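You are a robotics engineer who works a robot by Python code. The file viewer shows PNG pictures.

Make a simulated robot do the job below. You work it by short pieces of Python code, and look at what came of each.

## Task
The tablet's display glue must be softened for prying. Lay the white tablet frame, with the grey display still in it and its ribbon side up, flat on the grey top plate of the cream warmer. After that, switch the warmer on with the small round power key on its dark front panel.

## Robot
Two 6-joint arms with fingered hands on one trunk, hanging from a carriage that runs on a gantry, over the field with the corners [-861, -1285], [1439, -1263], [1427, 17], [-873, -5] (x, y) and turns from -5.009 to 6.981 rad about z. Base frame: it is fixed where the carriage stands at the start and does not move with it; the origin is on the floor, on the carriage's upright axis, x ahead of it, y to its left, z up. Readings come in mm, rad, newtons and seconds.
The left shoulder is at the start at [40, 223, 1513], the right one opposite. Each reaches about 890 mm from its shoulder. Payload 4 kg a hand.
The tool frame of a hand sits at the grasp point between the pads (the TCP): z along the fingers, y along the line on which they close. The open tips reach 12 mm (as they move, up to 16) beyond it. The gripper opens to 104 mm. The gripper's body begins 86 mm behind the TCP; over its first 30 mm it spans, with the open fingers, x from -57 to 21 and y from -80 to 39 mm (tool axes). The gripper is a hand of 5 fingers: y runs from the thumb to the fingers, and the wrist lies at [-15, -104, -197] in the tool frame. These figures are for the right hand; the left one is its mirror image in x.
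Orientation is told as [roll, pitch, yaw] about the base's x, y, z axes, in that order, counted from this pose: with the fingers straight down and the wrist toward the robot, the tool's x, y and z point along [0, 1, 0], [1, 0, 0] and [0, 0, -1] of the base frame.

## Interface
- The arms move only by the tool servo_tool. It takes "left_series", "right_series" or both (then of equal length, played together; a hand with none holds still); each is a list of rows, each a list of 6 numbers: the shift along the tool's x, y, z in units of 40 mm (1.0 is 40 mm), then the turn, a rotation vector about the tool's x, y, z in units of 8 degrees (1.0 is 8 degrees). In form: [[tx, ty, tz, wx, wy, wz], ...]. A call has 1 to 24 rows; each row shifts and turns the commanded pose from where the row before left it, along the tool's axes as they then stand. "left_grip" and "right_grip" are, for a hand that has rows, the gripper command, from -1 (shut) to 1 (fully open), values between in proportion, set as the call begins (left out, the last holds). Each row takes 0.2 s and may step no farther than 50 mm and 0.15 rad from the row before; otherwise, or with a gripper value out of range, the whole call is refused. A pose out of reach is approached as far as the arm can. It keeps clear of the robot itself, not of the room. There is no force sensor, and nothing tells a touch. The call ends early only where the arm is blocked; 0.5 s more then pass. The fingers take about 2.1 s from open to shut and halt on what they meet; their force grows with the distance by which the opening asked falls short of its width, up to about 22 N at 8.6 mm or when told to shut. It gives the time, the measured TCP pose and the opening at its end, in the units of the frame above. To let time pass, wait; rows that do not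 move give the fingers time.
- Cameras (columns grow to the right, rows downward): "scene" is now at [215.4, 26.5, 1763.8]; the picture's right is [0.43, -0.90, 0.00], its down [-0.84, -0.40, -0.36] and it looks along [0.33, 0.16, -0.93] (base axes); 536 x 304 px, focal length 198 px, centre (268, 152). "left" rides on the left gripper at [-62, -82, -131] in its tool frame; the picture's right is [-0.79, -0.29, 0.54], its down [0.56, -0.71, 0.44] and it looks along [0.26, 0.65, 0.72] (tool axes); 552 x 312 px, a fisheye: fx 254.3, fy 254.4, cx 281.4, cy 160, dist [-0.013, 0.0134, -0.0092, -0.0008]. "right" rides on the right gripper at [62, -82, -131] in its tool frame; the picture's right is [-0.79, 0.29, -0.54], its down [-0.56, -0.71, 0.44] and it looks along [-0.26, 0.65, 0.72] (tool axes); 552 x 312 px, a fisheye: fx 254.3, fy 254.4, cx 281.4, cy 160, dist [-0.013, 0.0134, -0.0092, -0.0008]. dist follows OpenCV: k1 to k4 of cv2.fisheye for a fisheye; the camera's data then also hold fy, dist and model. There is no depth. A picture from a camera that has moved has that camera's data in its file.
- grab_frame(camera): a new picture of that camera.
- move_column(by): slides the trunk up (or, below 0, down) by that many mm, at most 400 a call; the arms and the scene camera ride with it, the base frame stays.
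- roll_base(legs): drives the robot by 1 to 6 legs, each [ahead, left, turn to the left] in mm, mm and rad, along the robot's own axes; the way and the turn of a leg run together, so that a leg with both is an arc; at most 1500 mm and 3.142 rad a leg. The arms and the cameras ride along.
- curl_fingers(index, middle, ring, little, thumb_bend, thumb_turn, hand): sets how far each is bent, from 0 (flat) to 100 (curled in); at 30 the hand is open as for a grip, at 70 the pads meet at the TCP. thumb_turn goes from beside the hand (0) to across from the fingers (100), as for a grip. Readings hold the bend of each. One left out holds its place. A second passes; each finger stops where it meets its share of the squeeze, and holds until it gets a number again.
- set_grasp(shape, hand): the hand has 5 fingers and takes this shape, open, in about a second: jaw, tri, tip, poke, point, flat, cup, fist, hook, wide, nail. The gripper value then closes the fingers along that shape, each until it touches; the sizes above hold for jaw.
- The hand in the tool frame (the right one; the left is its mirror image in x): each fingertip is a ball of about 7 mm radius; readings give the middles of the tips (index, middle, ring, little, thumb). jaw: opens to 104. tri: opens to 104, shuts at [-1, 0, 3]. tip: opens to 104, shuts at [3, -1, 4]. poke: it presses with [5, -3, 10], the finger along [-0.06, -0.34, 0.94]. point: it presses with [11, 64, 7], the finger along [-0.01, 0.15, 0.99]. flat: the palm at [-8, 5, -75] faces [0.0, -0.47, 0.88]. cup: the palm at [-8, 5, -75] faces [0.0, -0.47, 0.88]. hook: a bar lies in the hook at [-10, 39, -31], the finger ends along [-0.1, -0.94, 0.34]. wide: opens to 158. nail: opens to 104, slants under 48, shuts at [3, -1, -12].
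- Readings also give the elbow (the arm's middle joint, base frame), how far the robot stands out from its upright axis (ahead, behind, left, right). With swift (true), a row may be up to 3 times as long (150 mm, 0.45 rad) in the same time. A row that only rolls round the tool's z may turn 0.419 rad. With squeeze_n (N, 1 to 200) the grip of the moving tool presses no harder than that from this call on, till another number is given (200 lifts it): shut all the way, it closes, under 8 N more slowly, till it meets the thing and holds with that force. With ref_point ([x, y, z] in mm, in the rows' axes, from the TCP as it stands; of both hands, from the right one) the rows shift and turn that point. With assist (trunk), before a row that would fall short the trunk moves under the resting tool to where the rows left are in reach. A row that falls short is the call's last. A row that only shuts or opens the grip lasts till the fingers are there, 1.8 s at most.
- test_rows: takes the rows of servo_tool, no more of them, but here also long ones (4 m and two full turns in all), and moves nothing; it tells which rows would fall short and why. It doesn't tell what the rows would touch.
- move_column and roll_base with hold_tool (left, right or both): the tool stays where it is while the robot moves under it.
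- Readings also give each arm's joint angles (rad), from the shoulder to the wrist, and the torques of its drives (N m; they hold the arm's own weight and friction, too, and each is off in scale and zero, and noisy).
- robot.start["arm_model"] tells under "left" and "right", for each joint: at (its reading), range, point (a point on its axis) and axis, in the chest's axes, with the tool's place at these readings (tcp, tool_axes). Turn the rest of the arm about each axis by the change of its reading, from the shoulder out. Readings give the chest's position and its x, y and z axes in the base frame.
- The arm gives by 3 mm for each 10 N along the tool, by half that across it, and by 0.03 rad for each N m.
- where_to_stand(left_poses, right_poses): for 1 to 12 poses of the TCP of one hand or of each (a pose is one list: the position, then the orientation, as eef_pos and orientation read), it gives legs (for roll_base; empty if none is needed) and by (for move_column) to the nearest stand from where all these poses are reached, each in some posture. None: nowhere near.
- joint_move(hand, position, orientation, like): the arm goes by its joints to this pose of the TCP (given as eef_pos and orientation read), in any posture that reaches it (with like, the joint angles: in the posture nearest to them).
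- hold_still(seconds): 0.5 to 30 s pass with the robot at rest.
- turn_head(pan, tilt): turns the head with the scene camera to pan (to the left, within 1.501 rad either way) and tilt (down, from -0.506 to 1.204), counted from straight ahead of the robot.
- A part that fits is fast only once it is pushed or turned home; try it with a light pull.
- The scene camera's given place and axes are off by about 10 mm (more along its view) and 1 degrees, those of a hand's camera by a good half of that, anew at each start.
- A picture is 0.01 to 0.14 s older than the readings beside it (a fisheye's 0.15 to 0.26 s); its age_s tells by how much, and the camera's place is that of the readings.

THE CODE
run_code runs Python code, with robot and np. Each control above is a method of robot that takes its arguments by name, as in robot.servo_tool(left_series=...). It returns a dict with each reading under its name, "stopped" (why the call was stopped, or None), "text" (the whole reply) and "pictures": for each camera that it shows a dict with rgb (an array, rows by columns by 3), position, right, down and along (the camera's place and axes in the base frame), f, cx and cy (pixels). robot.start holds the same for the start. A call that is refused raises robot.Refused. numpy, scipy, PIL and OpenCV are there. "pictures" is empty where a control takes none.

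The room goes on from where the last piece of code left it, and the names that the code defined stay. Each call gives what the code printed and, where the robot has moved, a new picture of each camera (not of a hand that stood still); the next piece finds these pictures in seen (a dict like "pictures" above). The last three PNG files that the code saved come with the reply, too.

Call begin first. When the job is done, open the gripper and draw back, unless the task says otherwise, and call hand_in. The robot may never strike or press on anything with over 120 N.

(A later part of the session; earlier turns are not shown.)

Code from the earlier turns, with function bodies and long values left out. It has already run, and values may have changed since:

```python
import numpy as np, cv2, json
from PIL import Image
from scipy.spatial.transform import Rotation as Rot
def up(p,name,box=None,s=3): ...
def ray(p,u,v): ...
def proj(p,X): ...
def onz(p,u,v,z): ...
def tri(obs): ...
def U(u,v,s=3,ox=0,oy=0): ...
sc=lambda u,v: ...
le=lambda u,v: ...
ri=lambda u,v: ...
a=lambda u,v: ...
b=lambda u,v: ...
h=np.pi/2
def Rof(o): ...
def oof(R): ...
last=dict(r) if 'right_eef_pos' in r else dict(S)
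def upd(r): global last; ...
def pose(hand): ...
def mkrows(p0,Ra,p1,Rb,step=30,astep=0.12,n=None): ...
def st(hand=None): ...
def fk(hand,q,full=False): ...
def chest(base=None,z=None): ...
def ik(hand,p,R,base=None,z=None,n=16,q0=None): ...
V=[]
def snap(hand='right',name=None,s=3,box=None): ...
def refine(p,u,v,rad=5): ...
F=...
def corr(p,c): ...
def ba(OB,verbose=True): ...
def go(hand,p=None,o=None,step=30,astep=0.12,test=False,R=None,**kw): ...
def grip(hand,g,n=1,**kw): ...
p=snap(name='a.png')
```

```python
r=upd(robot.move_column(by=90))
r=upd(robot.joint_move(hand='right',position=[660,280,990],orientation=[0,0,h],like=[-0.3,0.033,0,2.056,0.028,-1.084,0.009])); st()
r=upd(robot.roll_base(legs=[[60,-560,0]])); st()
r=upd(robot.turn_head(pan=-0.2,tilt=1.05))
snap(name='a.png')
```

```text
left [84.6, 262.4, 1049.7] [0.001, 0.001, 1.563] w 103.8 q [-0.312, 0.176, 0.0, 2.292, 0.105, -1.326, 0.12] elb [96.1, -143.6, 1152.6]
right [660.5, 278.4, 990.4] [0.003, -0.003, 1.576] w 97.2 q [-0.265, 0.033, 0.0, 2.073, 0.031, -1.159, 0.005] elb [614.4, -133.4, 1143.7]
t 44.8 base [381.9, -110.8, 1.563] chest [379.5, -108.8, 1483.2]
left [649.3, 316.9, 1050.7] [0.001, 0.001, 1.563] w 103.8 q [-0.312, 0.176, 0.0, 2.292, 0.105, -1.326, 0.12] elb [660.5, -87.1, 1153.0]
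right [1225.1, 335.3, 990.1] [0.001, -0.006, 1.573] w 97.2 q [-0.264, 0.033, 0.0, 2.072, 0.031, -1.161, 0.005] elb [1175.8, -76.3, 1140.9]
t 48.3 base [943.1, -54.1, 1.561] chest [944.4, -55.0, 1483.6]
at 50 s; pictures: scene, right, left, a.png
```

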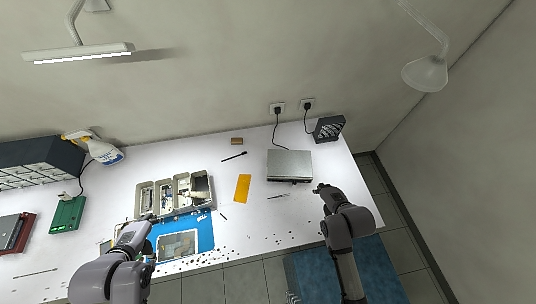

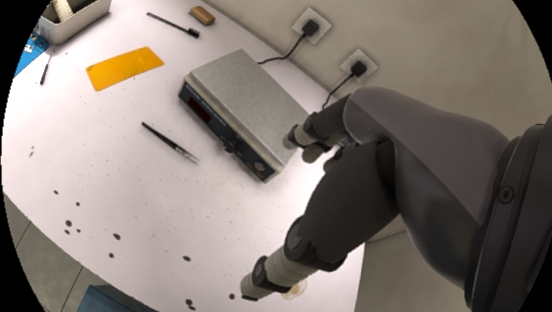

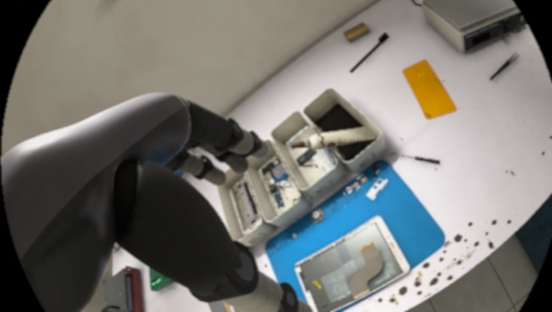

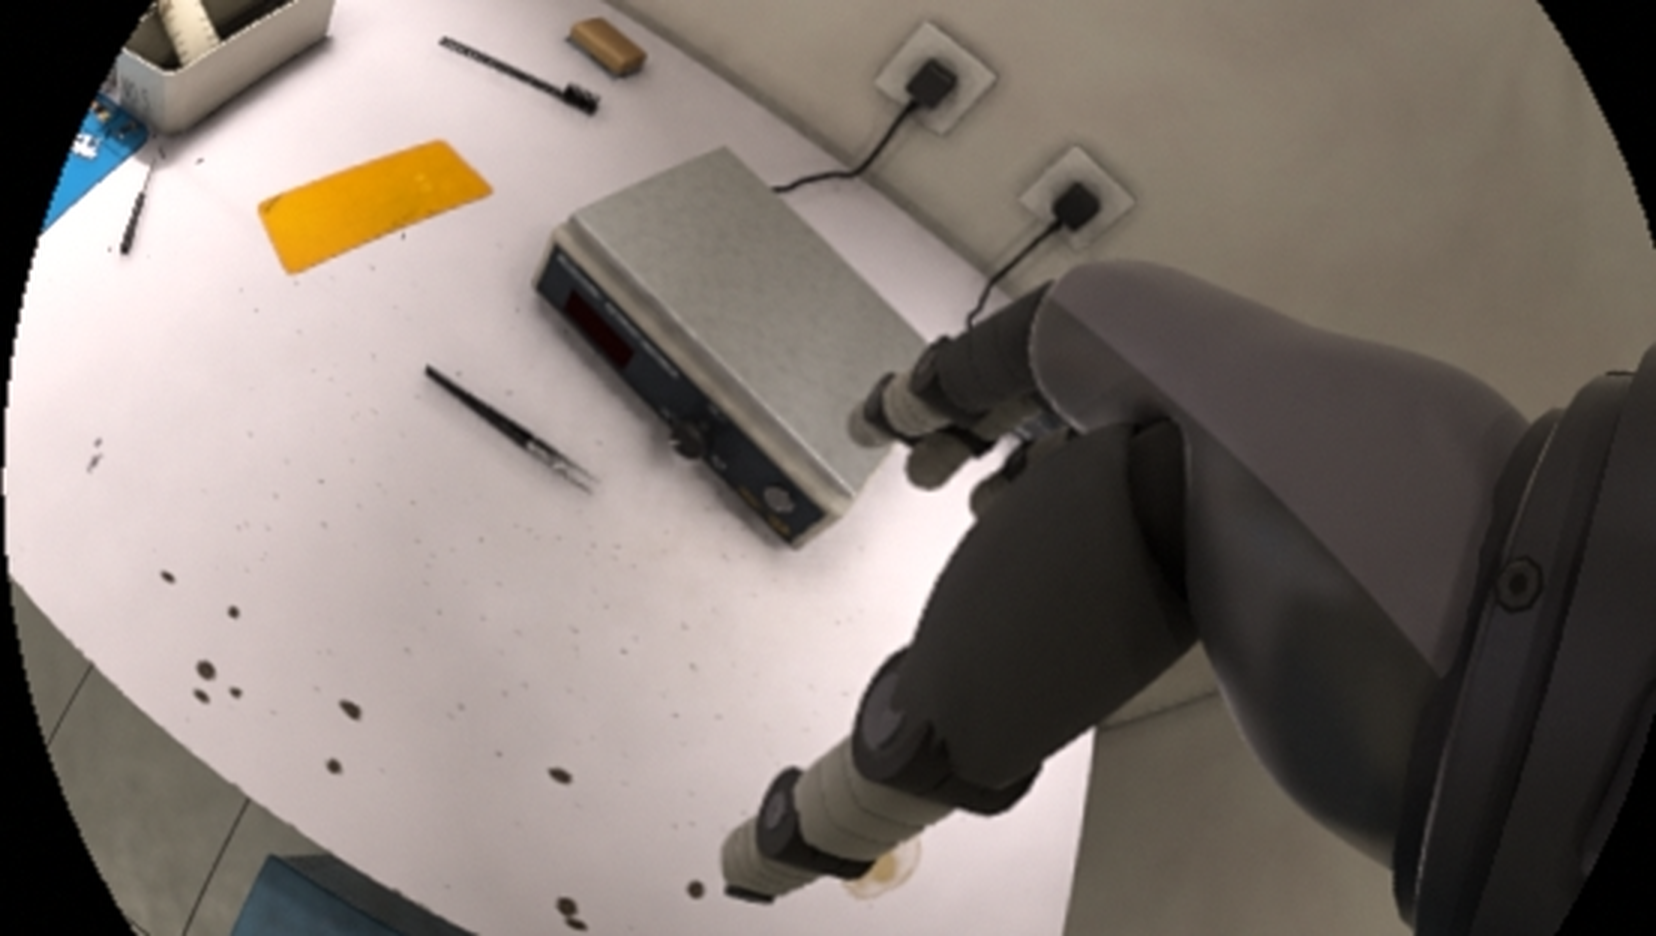

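```python
print(len(V)); iW0=len(V)-1
r=upd(robot.move_column(by=-120))
go('right',[1270,420,870],[0,0,h-0.05]); snap(name='a.png'); st('right')
go('right',[1260,560,940],[0,0,h-0.1]); snap(name='b.png'); st('right')
go('right',[1280,440,850],[0,-0.3,h-0.1]);
go('right',[1270,440,805],[0,-0.4,h-0.1]); snap(name='c.png'); st('right')
```

```text
9
right [1270.5, 418.2, 869.3] [-0.005, 0.004, 1.519] w 97.2 q [-0.017, 0.154, 0.0, 1.82, 0.103, -1.162, 0.086] elb [1218.6, 6.3, 1023.7]
t 53.3 base [943.6, -54.2, 1.561] chest [945.7, -54.5, 1364.5]
right [1260.2, 560.0, 941.7] [0.006, 0.001, 1.476] w 97.2 q [0.438, 0.075, 0.0, 1.459, 0.03, -1.255, 0.077] elb [1194.8, 155.9, 1067.1]
t 55.5 base [943.6, -54.1, 1.561] chest [945.8, -54.3, 1364.5]
right [1271.4, 439.7, 803.8] [0.003, -0.4, 1.47] w 97.2 q [-0.133, 0.094, 0.0, 1.513, -0.12, -0.346, 0.248] elb [1198.1, -34.1, 1020.8]
t 58.5 base [943.6, -54.1, 1.561] chest [945.9, -54.3, 1364.6]
at 59 s; pictures: scene, right, left, a.png, b.png, c.png
```

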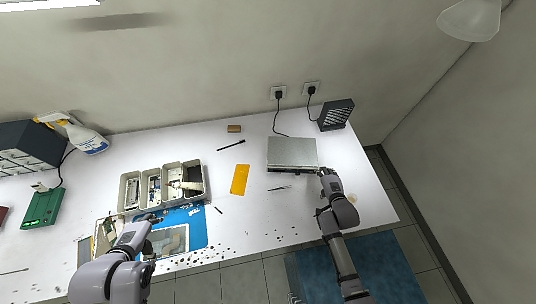

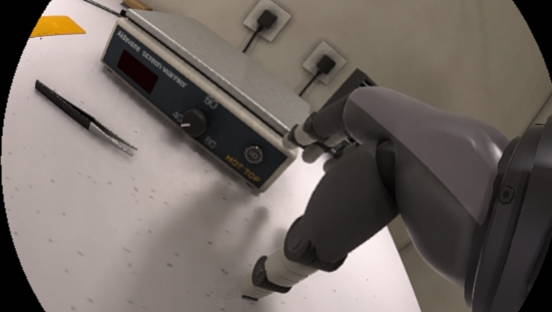

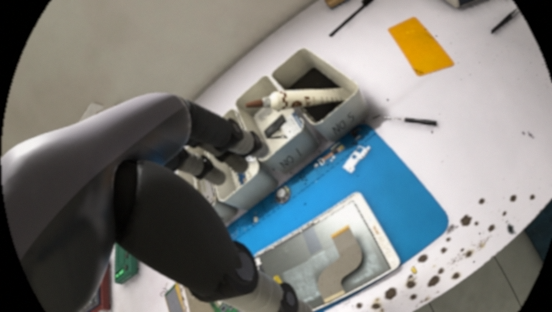

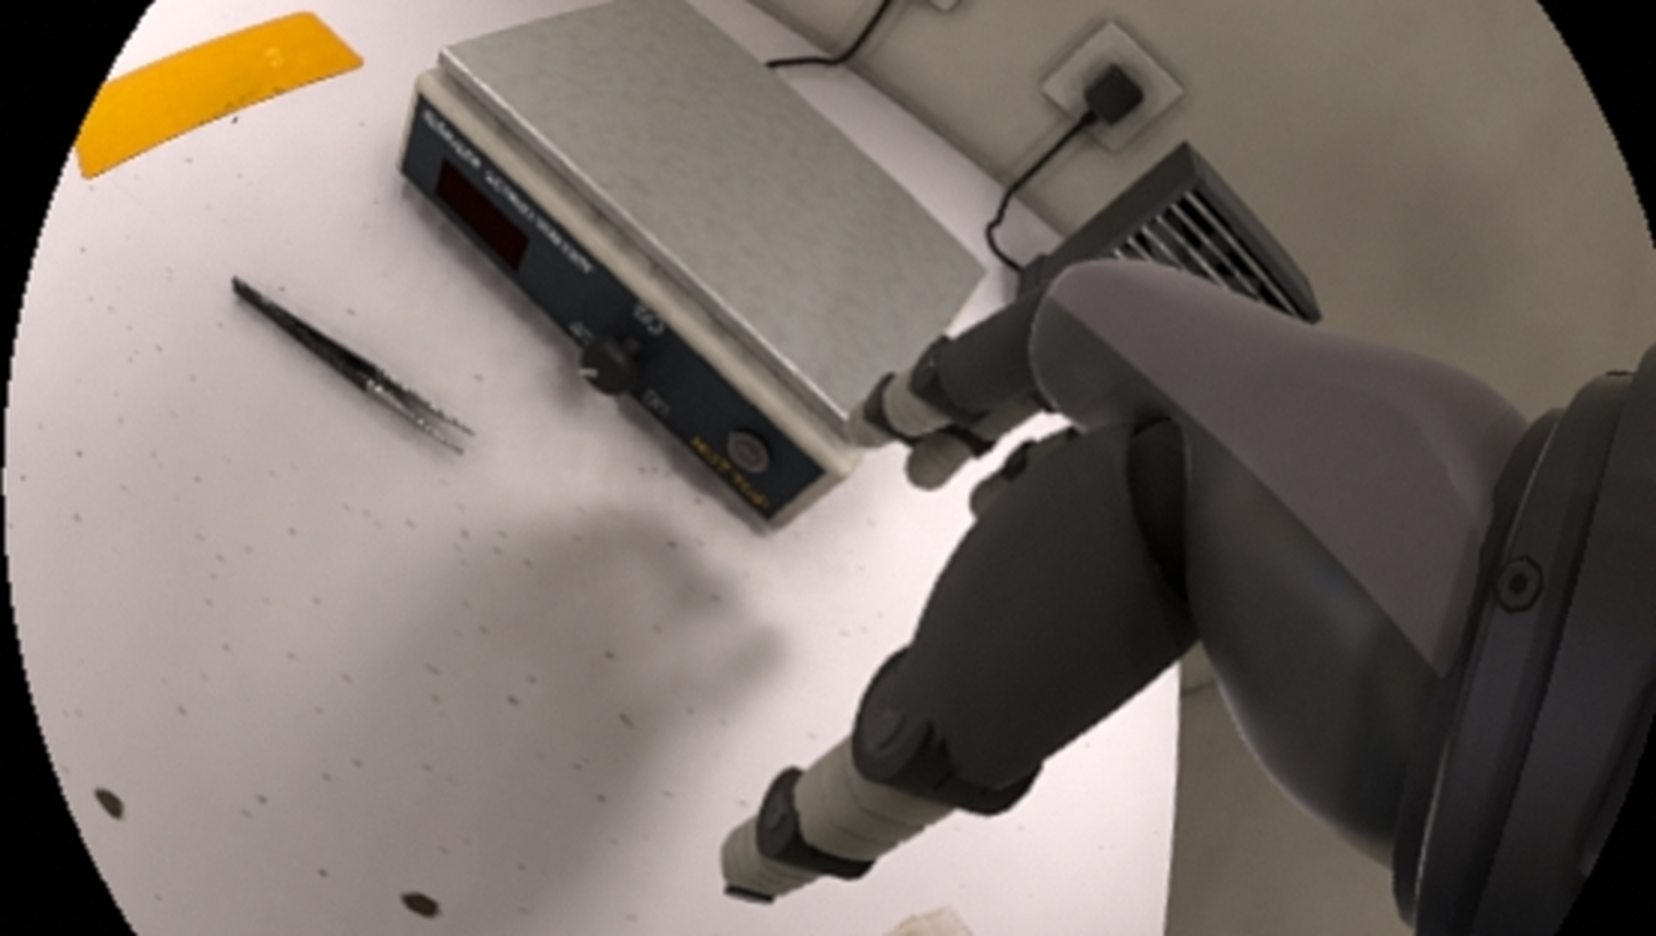

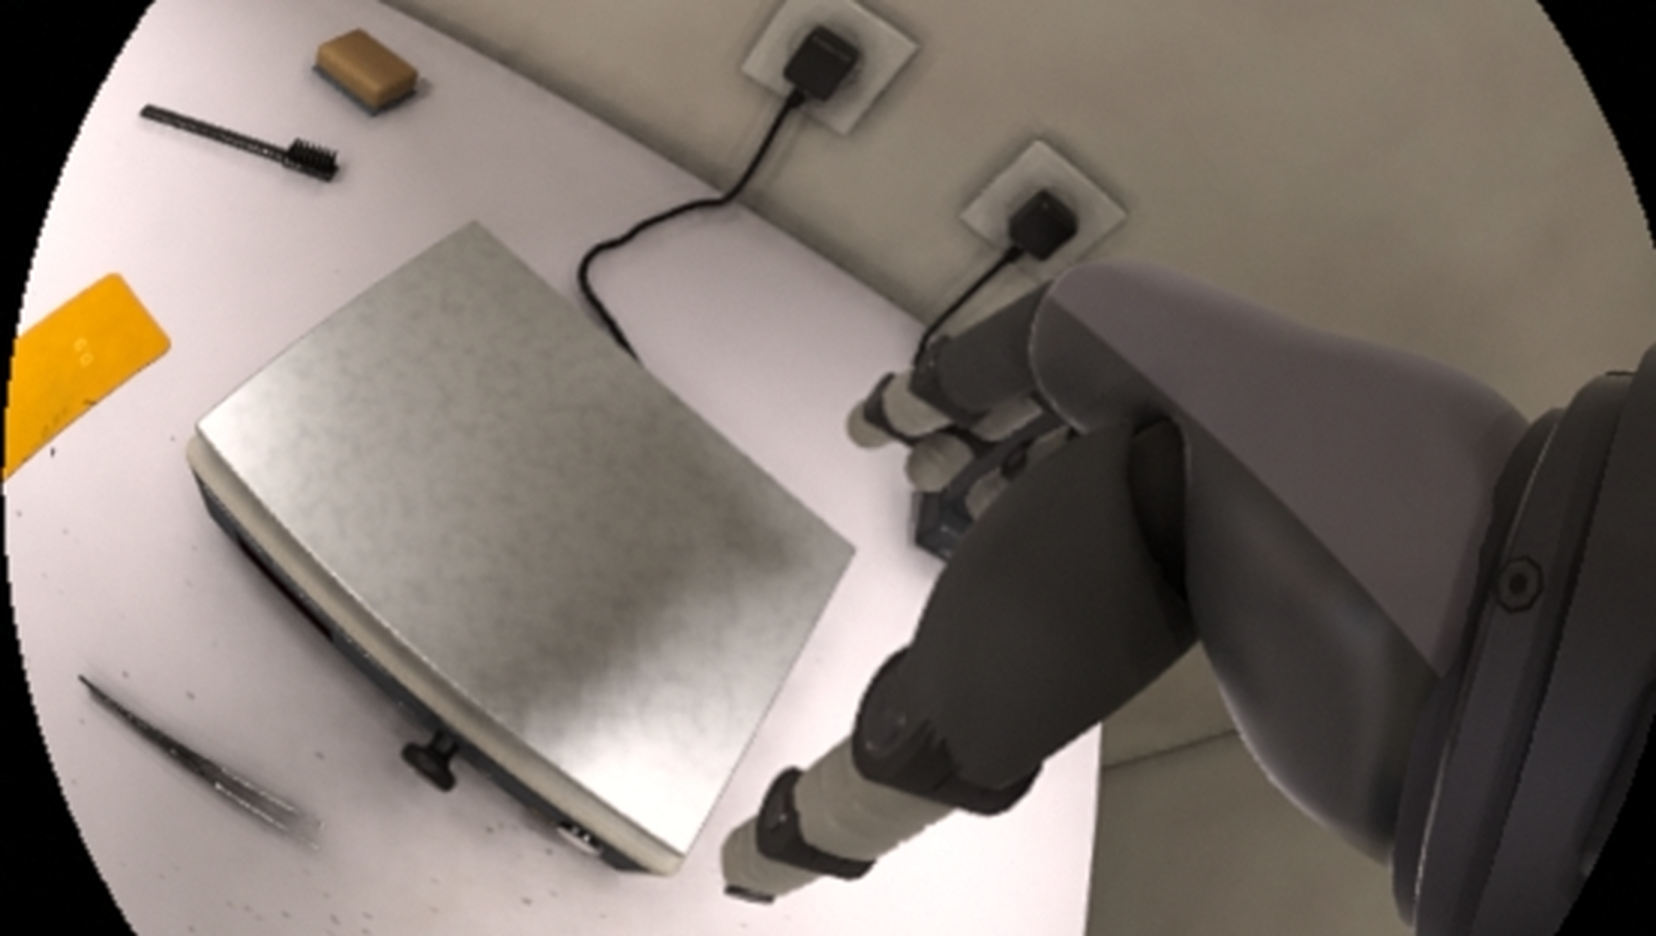

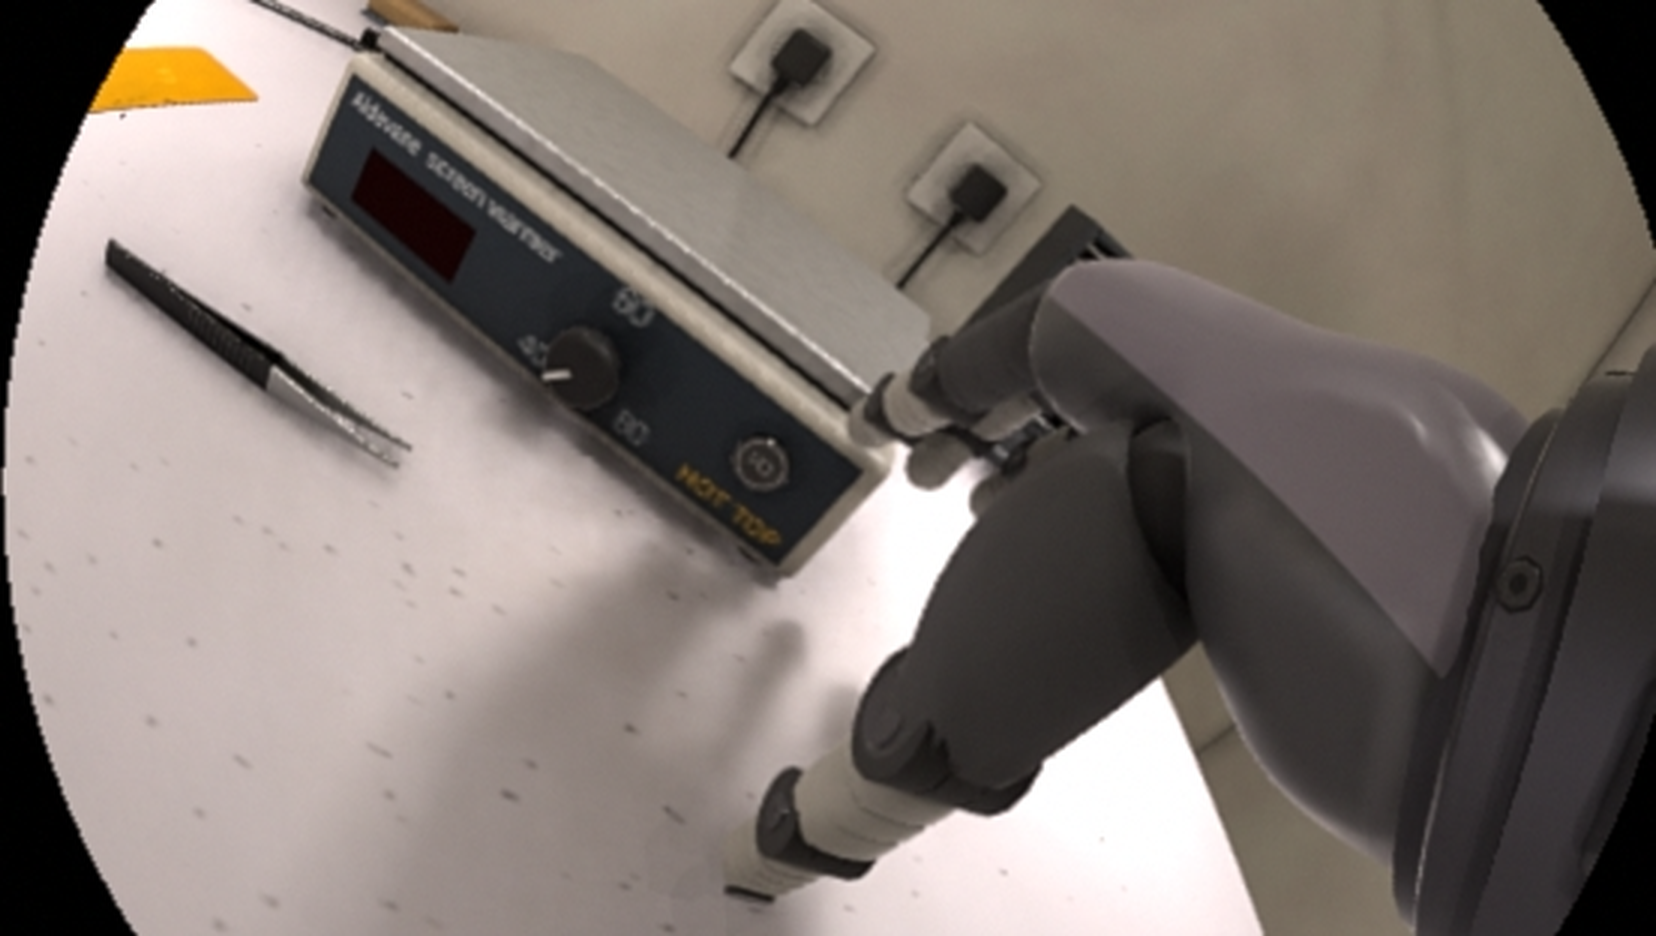

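```python
go('right',[1265,400,870],[0,-0.1,h-0.05]); go('right',[1225,345,910],[0,0,h]); st('right')
F['s1'].update({4:(24,433),5:(78,241)});F['s2'].update({4:(135,520),5:(200,333)});F['s3'].update({4:(178,611),5:(246,419)})
F['s4'].update({4:(426,734),5:(524,576)});F['s5'].update({4:(352,760),5:(446,588)});F['s10'].update({4:(595,906),5:(723,768)});F['s9'].update({4:(294,319)})
F['dNL'].update({4:(210,466),5:(287,296)});F['dNR'].update({4:(612,783),5:(727,643)});F['dFR'].update({4:(659,641),5:(746,527)});F['dFL'].update({4:(352,410),5:(425,287)})
F.update({'pFL':{8:(574,216),9:(444,49),10:(198,425),11:(385,29)},'pBL':{8:(725,147),10:(475,221),11:(580,56)},'pBR':{9:(986,271),10:(855,550),11:(929,314)},'pFR':{8:(855,494),10:(683,856)},
'key':{8:(777,498),9:(747,452),11:(760,464)},'nBL':{8:(538,287),9:(403,170),11:(308,181)},'nTL':{8:(556,247),9:(420,93),11:(355,76)},'nBR':{8:(790,541),9:(770,519),11:(779,565)},'nTR':{8:(824,512),9:(825,470),11:(860,469)},
's11':{8:(349,709),9:(109,802)},'s12':{8:(560,775),9:(420,905)},'s13':{8:(403,236),9:(234,120),10:(52,452),11:(122,115)},
'w1':{8:(945,135),10:(845,135),11:(813,126)},'w2':{8:(1077,146),9:(1110,20),10:(1038,140),11:(970,122)},'knob':{9:(606,368),11:(578,368),10:(428,767)}})
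RAD={'s1':6,'s2':6,'s5':7,'s13':2,'s9':3,'m1':3,'s12':7,'s11':6}
OB={k:{i:(refine(V[i],*U(*uv),rad=RAD.get(k,5)) if k[0] in 'sm' else U(*uv)) for i,uv in d.items()} for k,d in F.items()}
CC,ZT,PTS,DV=ba(OB)
```

```text
!! off by [-3.  -1.  -0.1]
right [1227.5, 345.7, 910.4] [-0.009, -0.002, 1.578] w 97.2 q [-0.202, 0.042, 0.0, 2.155, 0.031, -1.306, 0.005] elb [1179.5, -58.2, 1023.1]
t 61.1 base [943.6, -54.1, 1.561] chest [945.8, -54.3, 1364.5]
cost 53.271050910554315 316 cam [-0.005  0.009  0.001 -4.191  0.642 -6.881] sd [0.003 0.003 0.002 1.727 1.45  1.386] zt 750.1609140451642 0.8977667493973099
s1 [479.931 231.469 750.132]
s2 [524.939 246.491 750.143]
s3 [556.127 234.005 750.166]
s4 [625.852 260.992 750.176]
s5 [615.212 236.261 750.179]
s7 [390.239 243.09  750.139]
s8 [405.784 232.936 750.147]
s9 [448.067 415.136 750.222]
s10 [685.836 239.925 750.158]
m1 [615.265 418.125 753.276]
dNL [523.293 279.551 758.026]
dNR [678.148 281.689 757.718]
dFR [676.916 382.245 755.749]
dFL [519.484 380.84  754.898]
pFL [1057.977  567.237  822.103]
pBL [1092.049  717.193  821.338]
pBR [1312.499  662.895  824.212]
pFR [1277.868  514.06   825.006]
key [1249.378  509.512  788.288]
nBL [1057.168  560.415  759.551]
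nTL [1059.996  556.104  805.588]
nBR [1276.099  509.522  759.996]
nTR [1273.583  507.138  805.904]
s11 [1114.964  294.294  750.145]
s12 [1217.401  321.82   750.157]
s13 [962.589 538.992 750.167]
w1 [1227.692  942.859  839.024]
w2 [1323.877  941.285  921.15 ]
knob [1188.739  512.543  781.506]
at 61 s; pictures: scene, right
```

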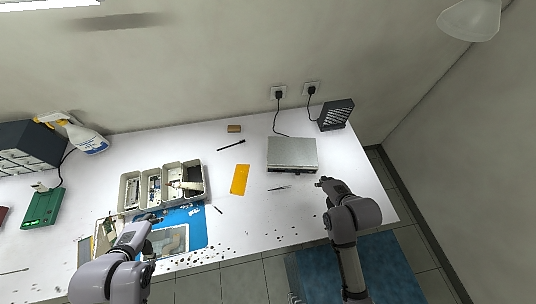

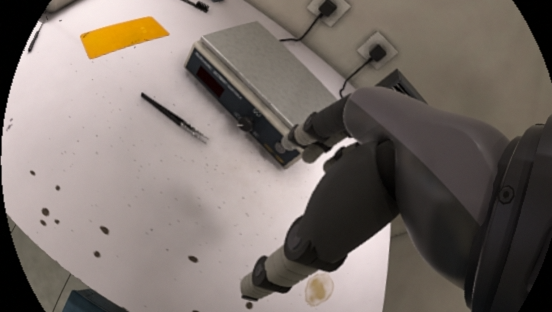

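```python
go('right',[1225,335,950],[0,0,h])
r=upd(robot.roll_base(legs=[[-50,570,0]])); st()
r=upd(robot.turn_head(pan=-0.5,tilt=1.2))
def ortho(p,x0,x1,y0,y1,z,s=5,grid=10,name=None,c=None):
    q=corr(p,CC if c is None else c)
    xs=np.arange(x0,x1,1/s); ys=np.arange(y1,y0,-1/s); X,Y=np.meshgrid(xs,ys)
    uv=proj(q,np.stack([X.ravel(),Y.ravel(),np.full(X.size,z)],1)).reshape(*X.shape,2).astype(np.float32)
    im=cv2.remap(p['rgb'],uv[...,0],uv[...,1],cv2.INTER_CUBIC)
    if grid:
        for x in range(int(np.ceil(x0/grid)*grid),int(x1),grid):
            for y in range(int(np.ceil(y0/grid)*grid),int(y1),grid):
                cv2.circle(im,(int((x-x0)*s),int((y1-y)*s)),1,(255,0,0),-1)
            if x%(2*grid)==0: cv2.putText(im,str(x),(int((x-x0)*s)-14,12),0,0.4,(255,0,0),1)
        for y in range(int(np.ceil(y0/grid)*grid),int(y1),grid):
            cv2.putText(im,str(y),(0,int((y1-y)*s)+4),0,0.4,(255,0,0),1)
    if name: Image.fromarray(im).save(name)
    return im
go('right',[650,310,850],[0,0,h]); p=snap(); st('right')
ortho(p,480,730,240,440,757,5,name='a.png')
ortho(V[0],480,730,240,440,757,5,name='b.png')
def tips(hand='right'):
    P,R=pose(hand); return np.array(last[hand+'_fingertips'])@R.T+P
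def overlay(p,X,name,s=3,rad=7,box=None):
    q=corr(p,CC); im=np.array(Image.fromarray(p['rgb']).resize((552*s,312*s),Image.LANCZOS))
    for x,uv in zip(X,proj(q,X)):
        rr=max(2,rad/np.linalg.norm(x-q['position'])*254*s)
        cv2.circle(im,(int((uv[0]+.5)*s),int((uv[1]+.5)*s)),int(rr),(0,255,0),1)
    if box: im=im[box[1]*s:box[3]*s,box[0]*s:box[2]*s]
    Image.fromarray(im).save(name)
overlay(p,tips(),'c.png')
```

```text
left [76.2, 273.0, 931.3] [0.001, 0.001, 1.561] w 103.8 q [-0.312, 0.176, 0.0, 2.292, 0.105, -1.326, 0.12] elb [88.3, -130.0, 1030.8]
right [651.8, 291.9, 949.2] [0.003, 0.006, 1.566] w 97.2 q [-0.187, 0.04, 0.0, 2.278, 0.035, -1.45, 0.021] elb [608.0, -95.7, 1022.0]
t 65.4 base [372.5, -96.0, 1.556] chest [372.8, -99.2, 1362.9]
right [651.5, 309.1, 851.6] [0.0, 0.001, 1.568] w 97.2 q [-0.213, 0.019, 0.0, 1.969, 0.019, -1.114, -0.002] elb [602.6, -101.1, 1021.2]
t 67.9 base [372.2, -96.0, 1.556] chest [372.5, -99.3, 1363.0]
at 68 s; pictures: scene, right, left, a.png, b.png, c.png
```

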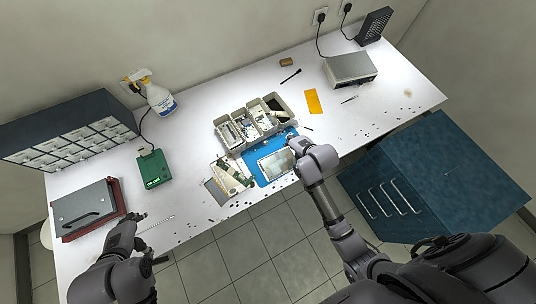

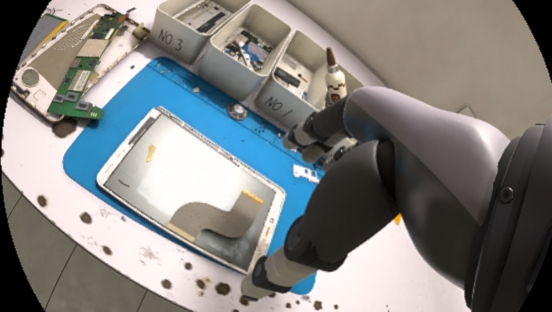

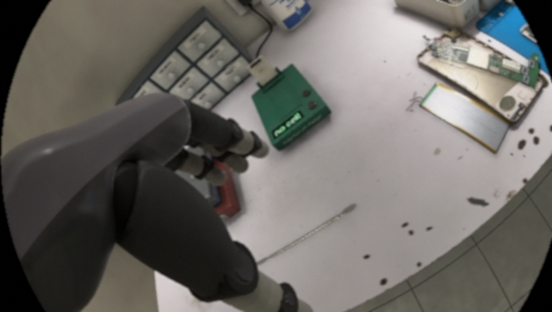

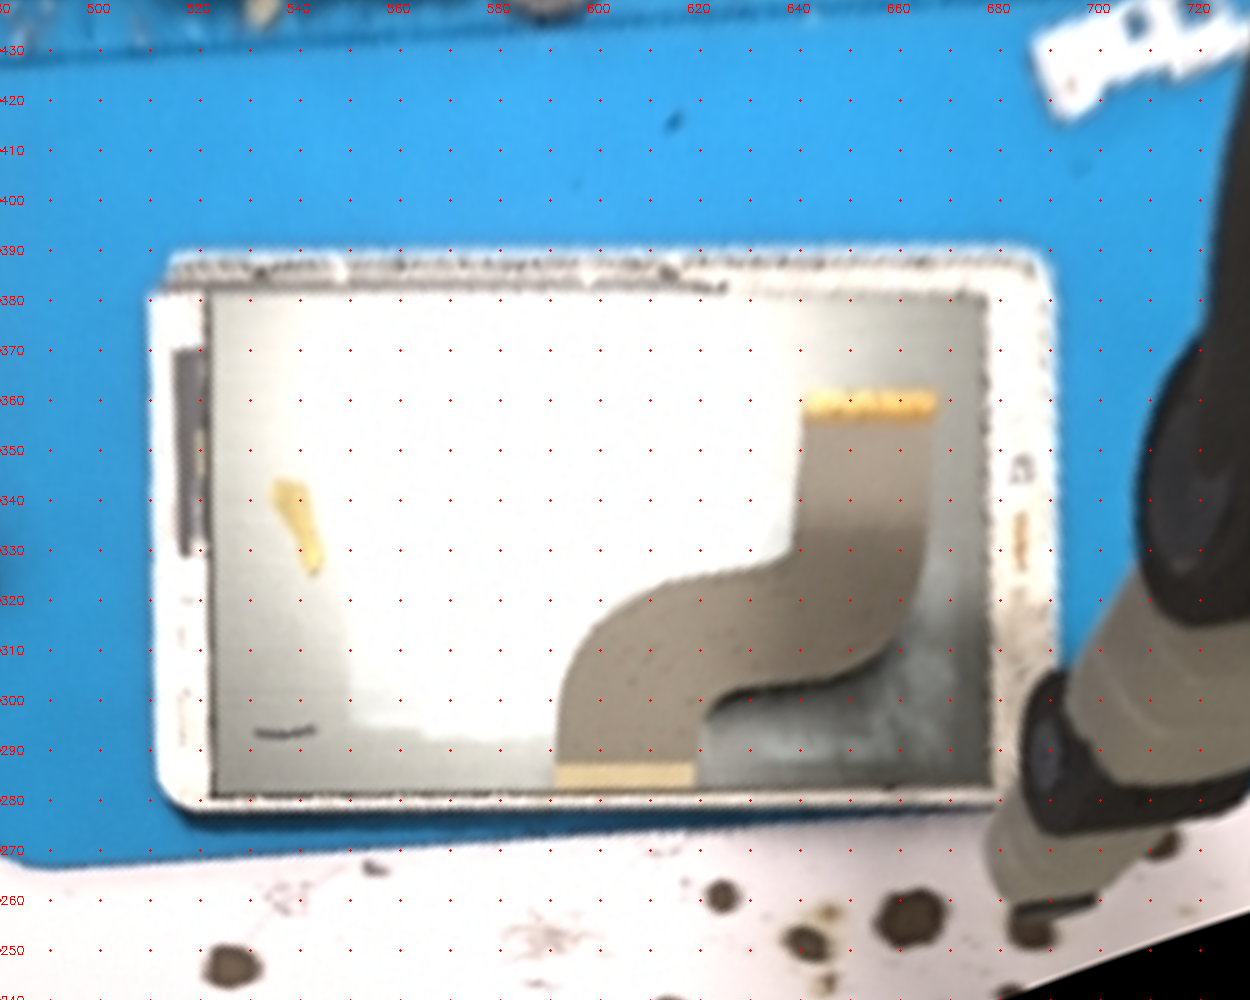

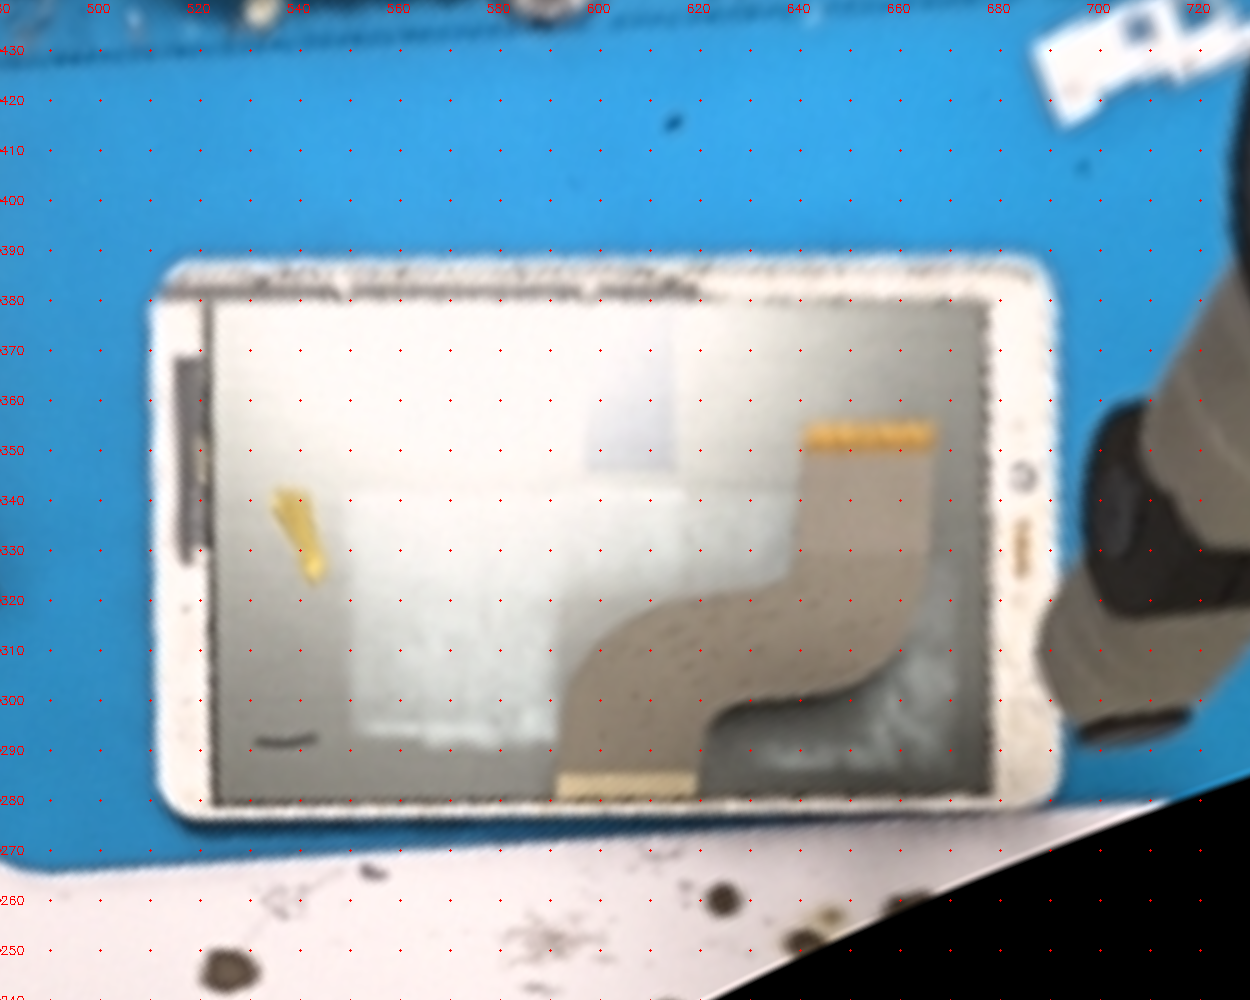

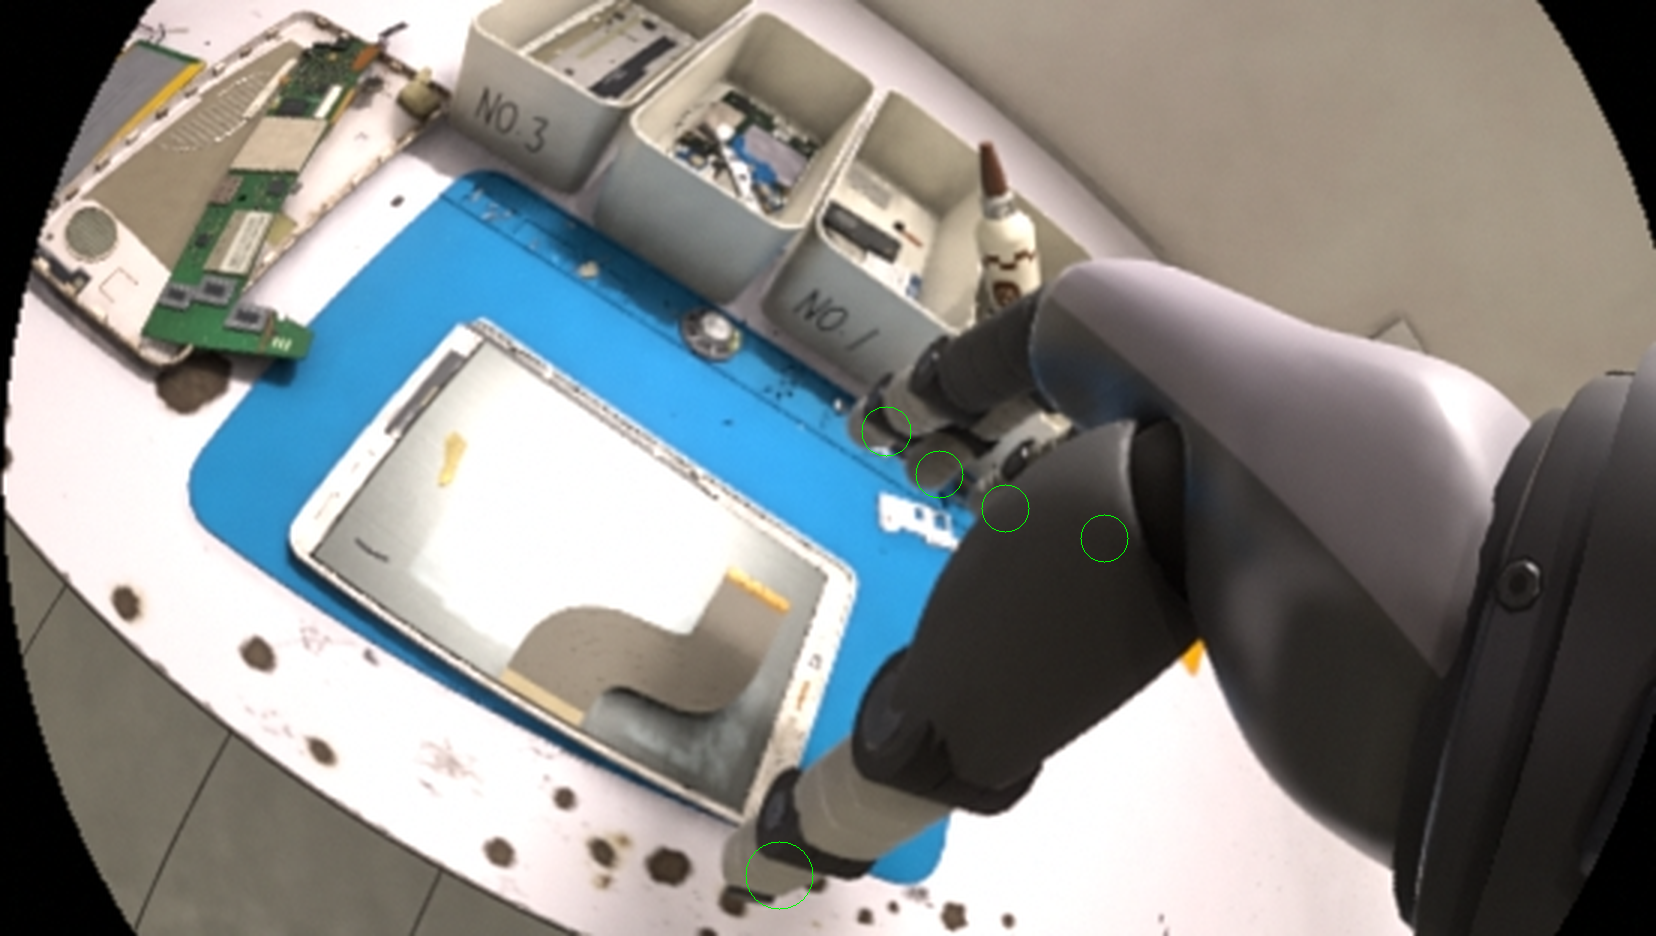

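```python
grip('right',0.55)
TIPLOG=[]
def logt(): TIPLOG.append((last['right_gripper_width'],np.array(last['right_fingertips'])))
og=[0,-0.02,h+0.008]
go('right',[601,333.5,820],og); logt(); st('right')
go('right',[601,333.5,778],og,step=15); logt(); p=snap(); st('right')
print(tips())
overlay(p,tips(),'a.png')
ortho(p,480,730,240,440,757.5,5,name='b.png')
print(last['right_joint torques'])
```

```text
right [600.5, 333.1, 819.7] [-0.002, -0.018, 1.587] w 117.6 q [-0.15, -0.147, 0.0, 1.808, -0.103, -0.993, -0.072] elb [542.5, -80.9, 1022.9]
t 74.7 base [372.2, -96.0, 1.556] chest [372.7, -99.3, 1362.9]
right [601.8, 333.4, 778.8] [0.001, -0.028, 1.579] w 117.6 q [-0.147, -0.126, 0.0, 1.663, -0.098, -0.841, -0.038] elb [552.7, -80.1, 1021.2]
t 75.7 base [372.2, -96.0, 1.556] chest [372.5, -99.2, 1362.9]
[[588.752 400.243 781.588]
 [611.539 401.925 781.807]
 [633.046 401.69  785.776]
 [657.137 392.729 802.002]
 [602.571 264.394 781.769]]
[4.34, -1.5, 1.69, 7.42, -1.12, 1.01, 0.15]
at 76 s; pictures: scene, right, a.png, b.png
```

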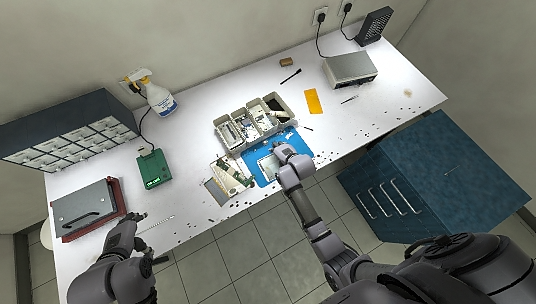

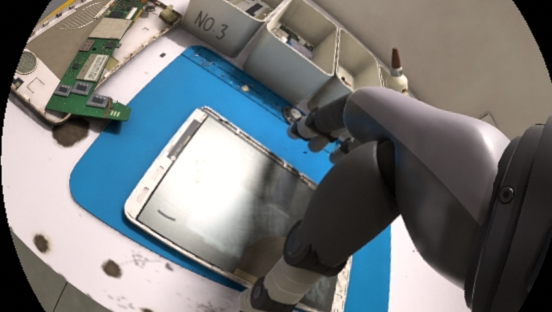

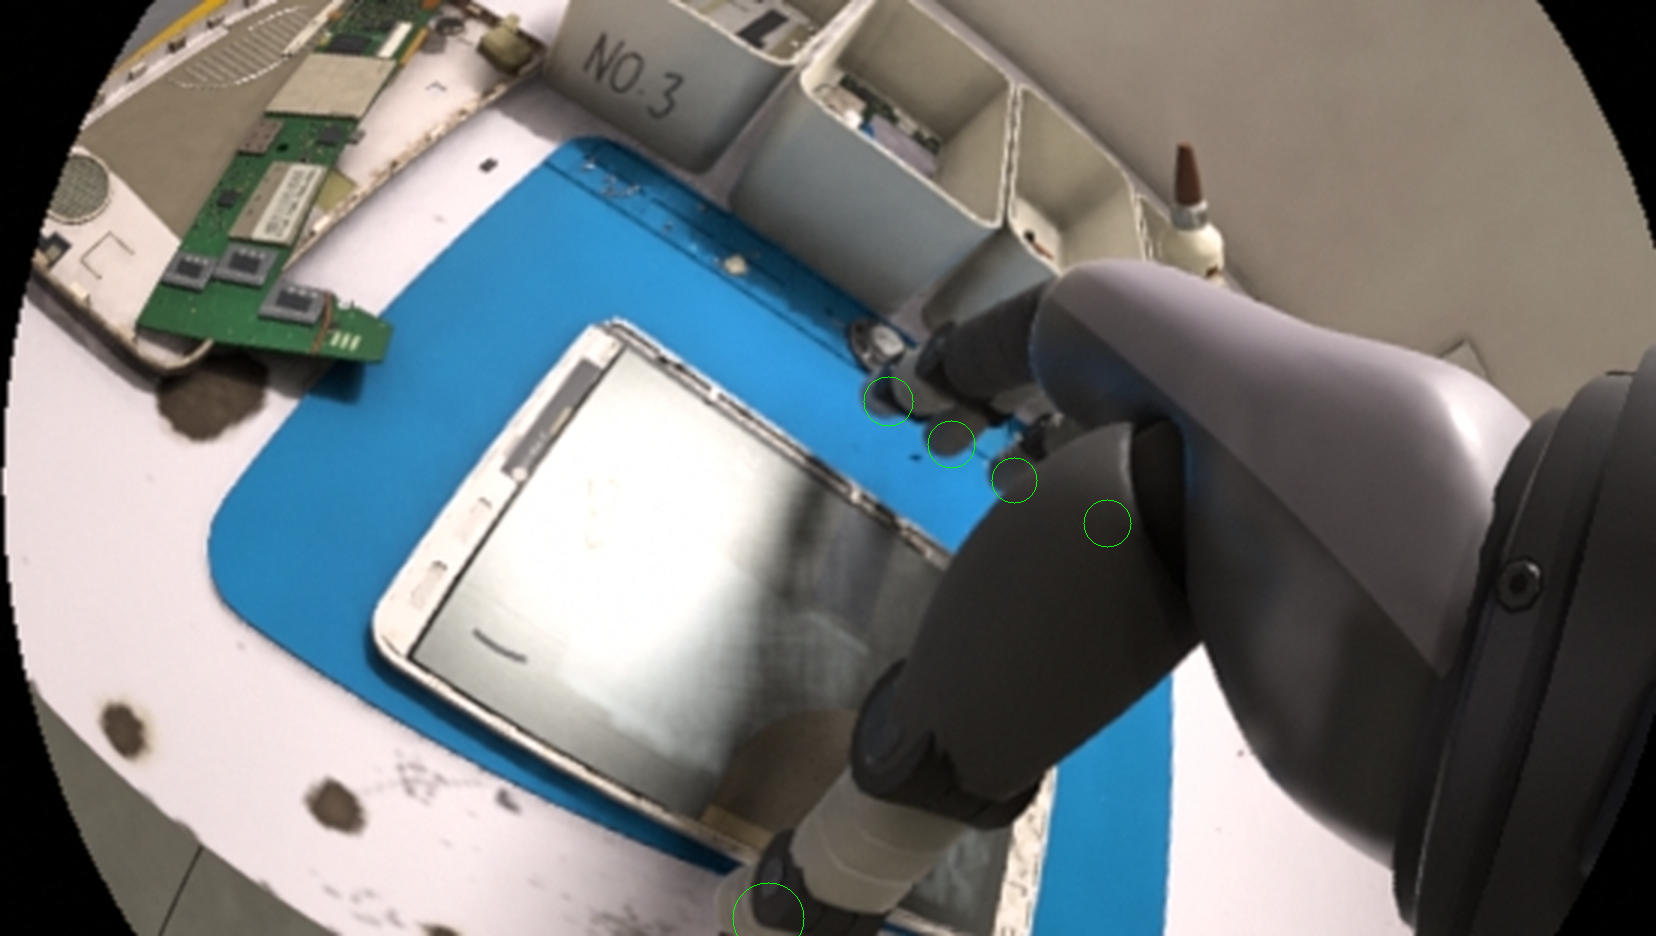

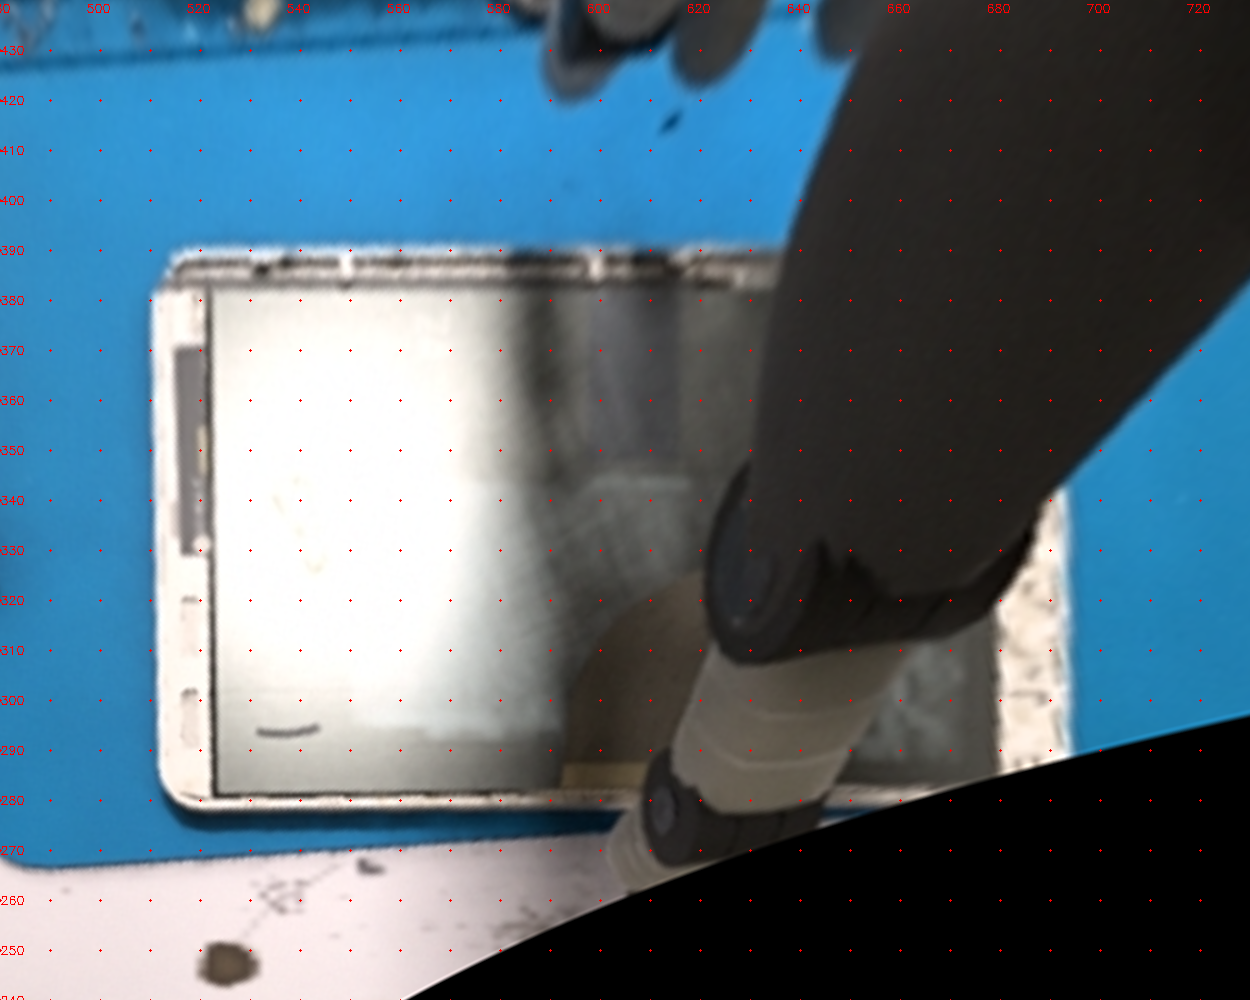

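```python
def rel(hand,d,n=1,w=(0,0,0),**kw):
    p0,Ra=pose(hand); Rb=Rot.from_rotvec(w).as_matrix()@Ra
    r=upd(robot.servo_tool(**{hand+'_series':mkrows(p0,Ra,p0+np.array(d,float),Rb,n=n)},**kw))
    if 'short' in r['text']: print('!!',[l for l in r['text'].split('\n') if 'short' in l])
    return r
def line(tag=''):
    print(tag,last['right_eef_pos'],last['right_orientation'],'w',last['right_gripper_width'],'tq',last['right_joint torques'],'tipz',tips()[[0,1,2,4],2].round(1)); 
rel('right',[-0.5,1,-10],2); line(-10)
z=-10
for i in range(8):
    rel('right',[0,0,-1.5]); z-=1.5; line(z); logt()
    if last['right_eef_pos'][2]-(778.5+z)>1.6: break
p=snap(); overlay(p,tips(),'a.png'); print(tips())
```

```text
-10 [600.5, 336.4, 768.7] [0.002, -0.028, 1.575] w 117.6 tq [5.45, -1.61, 1.99, 7.0, -1.14, 1.0, 0.1] tipz [771.5 771.7 775.6 771.7]
-11.5 [600.3, 335.0, 766.4] [0.0, -0.028, 1.575] w 117.6 tq [5.69, -1.75, 1.05, 6.75, -1.04, 1.0, 0.03] tipz [769.2 769.4 773.4 769.4]
-13.0 [600.8, 334.9, 766.9] [0.0, -0.028, 1.575] w 117.6 tq [4.83, -1.2, 1.88, 7.55, -0.95, 1.0, 0.15] tipz [769.7 769.9 773.9 769.9]
-14.5 [600.3, 334.2, 764.6] [0.0, -0.028, 1.575] w 117.6 tq [4.54, -1.88, 1.45, 6.87, -1.01, 0.9, 0.09] tipz [767.4 767.6 771.6 767.6]
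-16.0 [599.9, 334.7, 763.4] [0.0, -0.028, 1.575] w 117.6 tq [5.88, -1.43, 1.68, 6.95, -1.11, 0.92, 0.14] tipz [766.2 766.4 770.4 766.4]
-17.5 [599.9, 334.9, 760.7] [0.0, -0.028, 1.575] w 117.6 tq [5.61, -1.68, 1.93, 6.83, -1.07, 0.97, 0.13] tipz [763.5 763.7 767.7 763.7]
-19.0 [600.5, 335.8, 760.0] [0.0, -0.028, 1.575] w 117.6 tq [5.03, -1.24, 1.67, 7.23, -1.03, 0.96, 0.11] tipz [762.8 763.  767.  763. ]
-20.5 [601.0, 335.5, 759.3] [0.0, -0.028, 1.575] w 117.6 tq [5.33, -1.66, 1.23, 6.63, -1.03, 0.86, 0.0] tipz [762.1 762.3 766.3 762.3]
-22.0 [600.4, 335.2, 757.6] [0.0, -0.028, 1.575] w 117.6 tq [5.81, -1.15, 1.58, 7.18, -0.99, 0.92, 0.05] tipz [760.4 760.6 764.6 760.6]
[[587.619 402.095 760.375]
 [610.412 403.685 760.617]
 [631.914 403.364 764.607]
 [655.952 394.306 780.857]
 [600.89  266.191 760.569]]
at 82 s; pictures: scene, right, a.png
```

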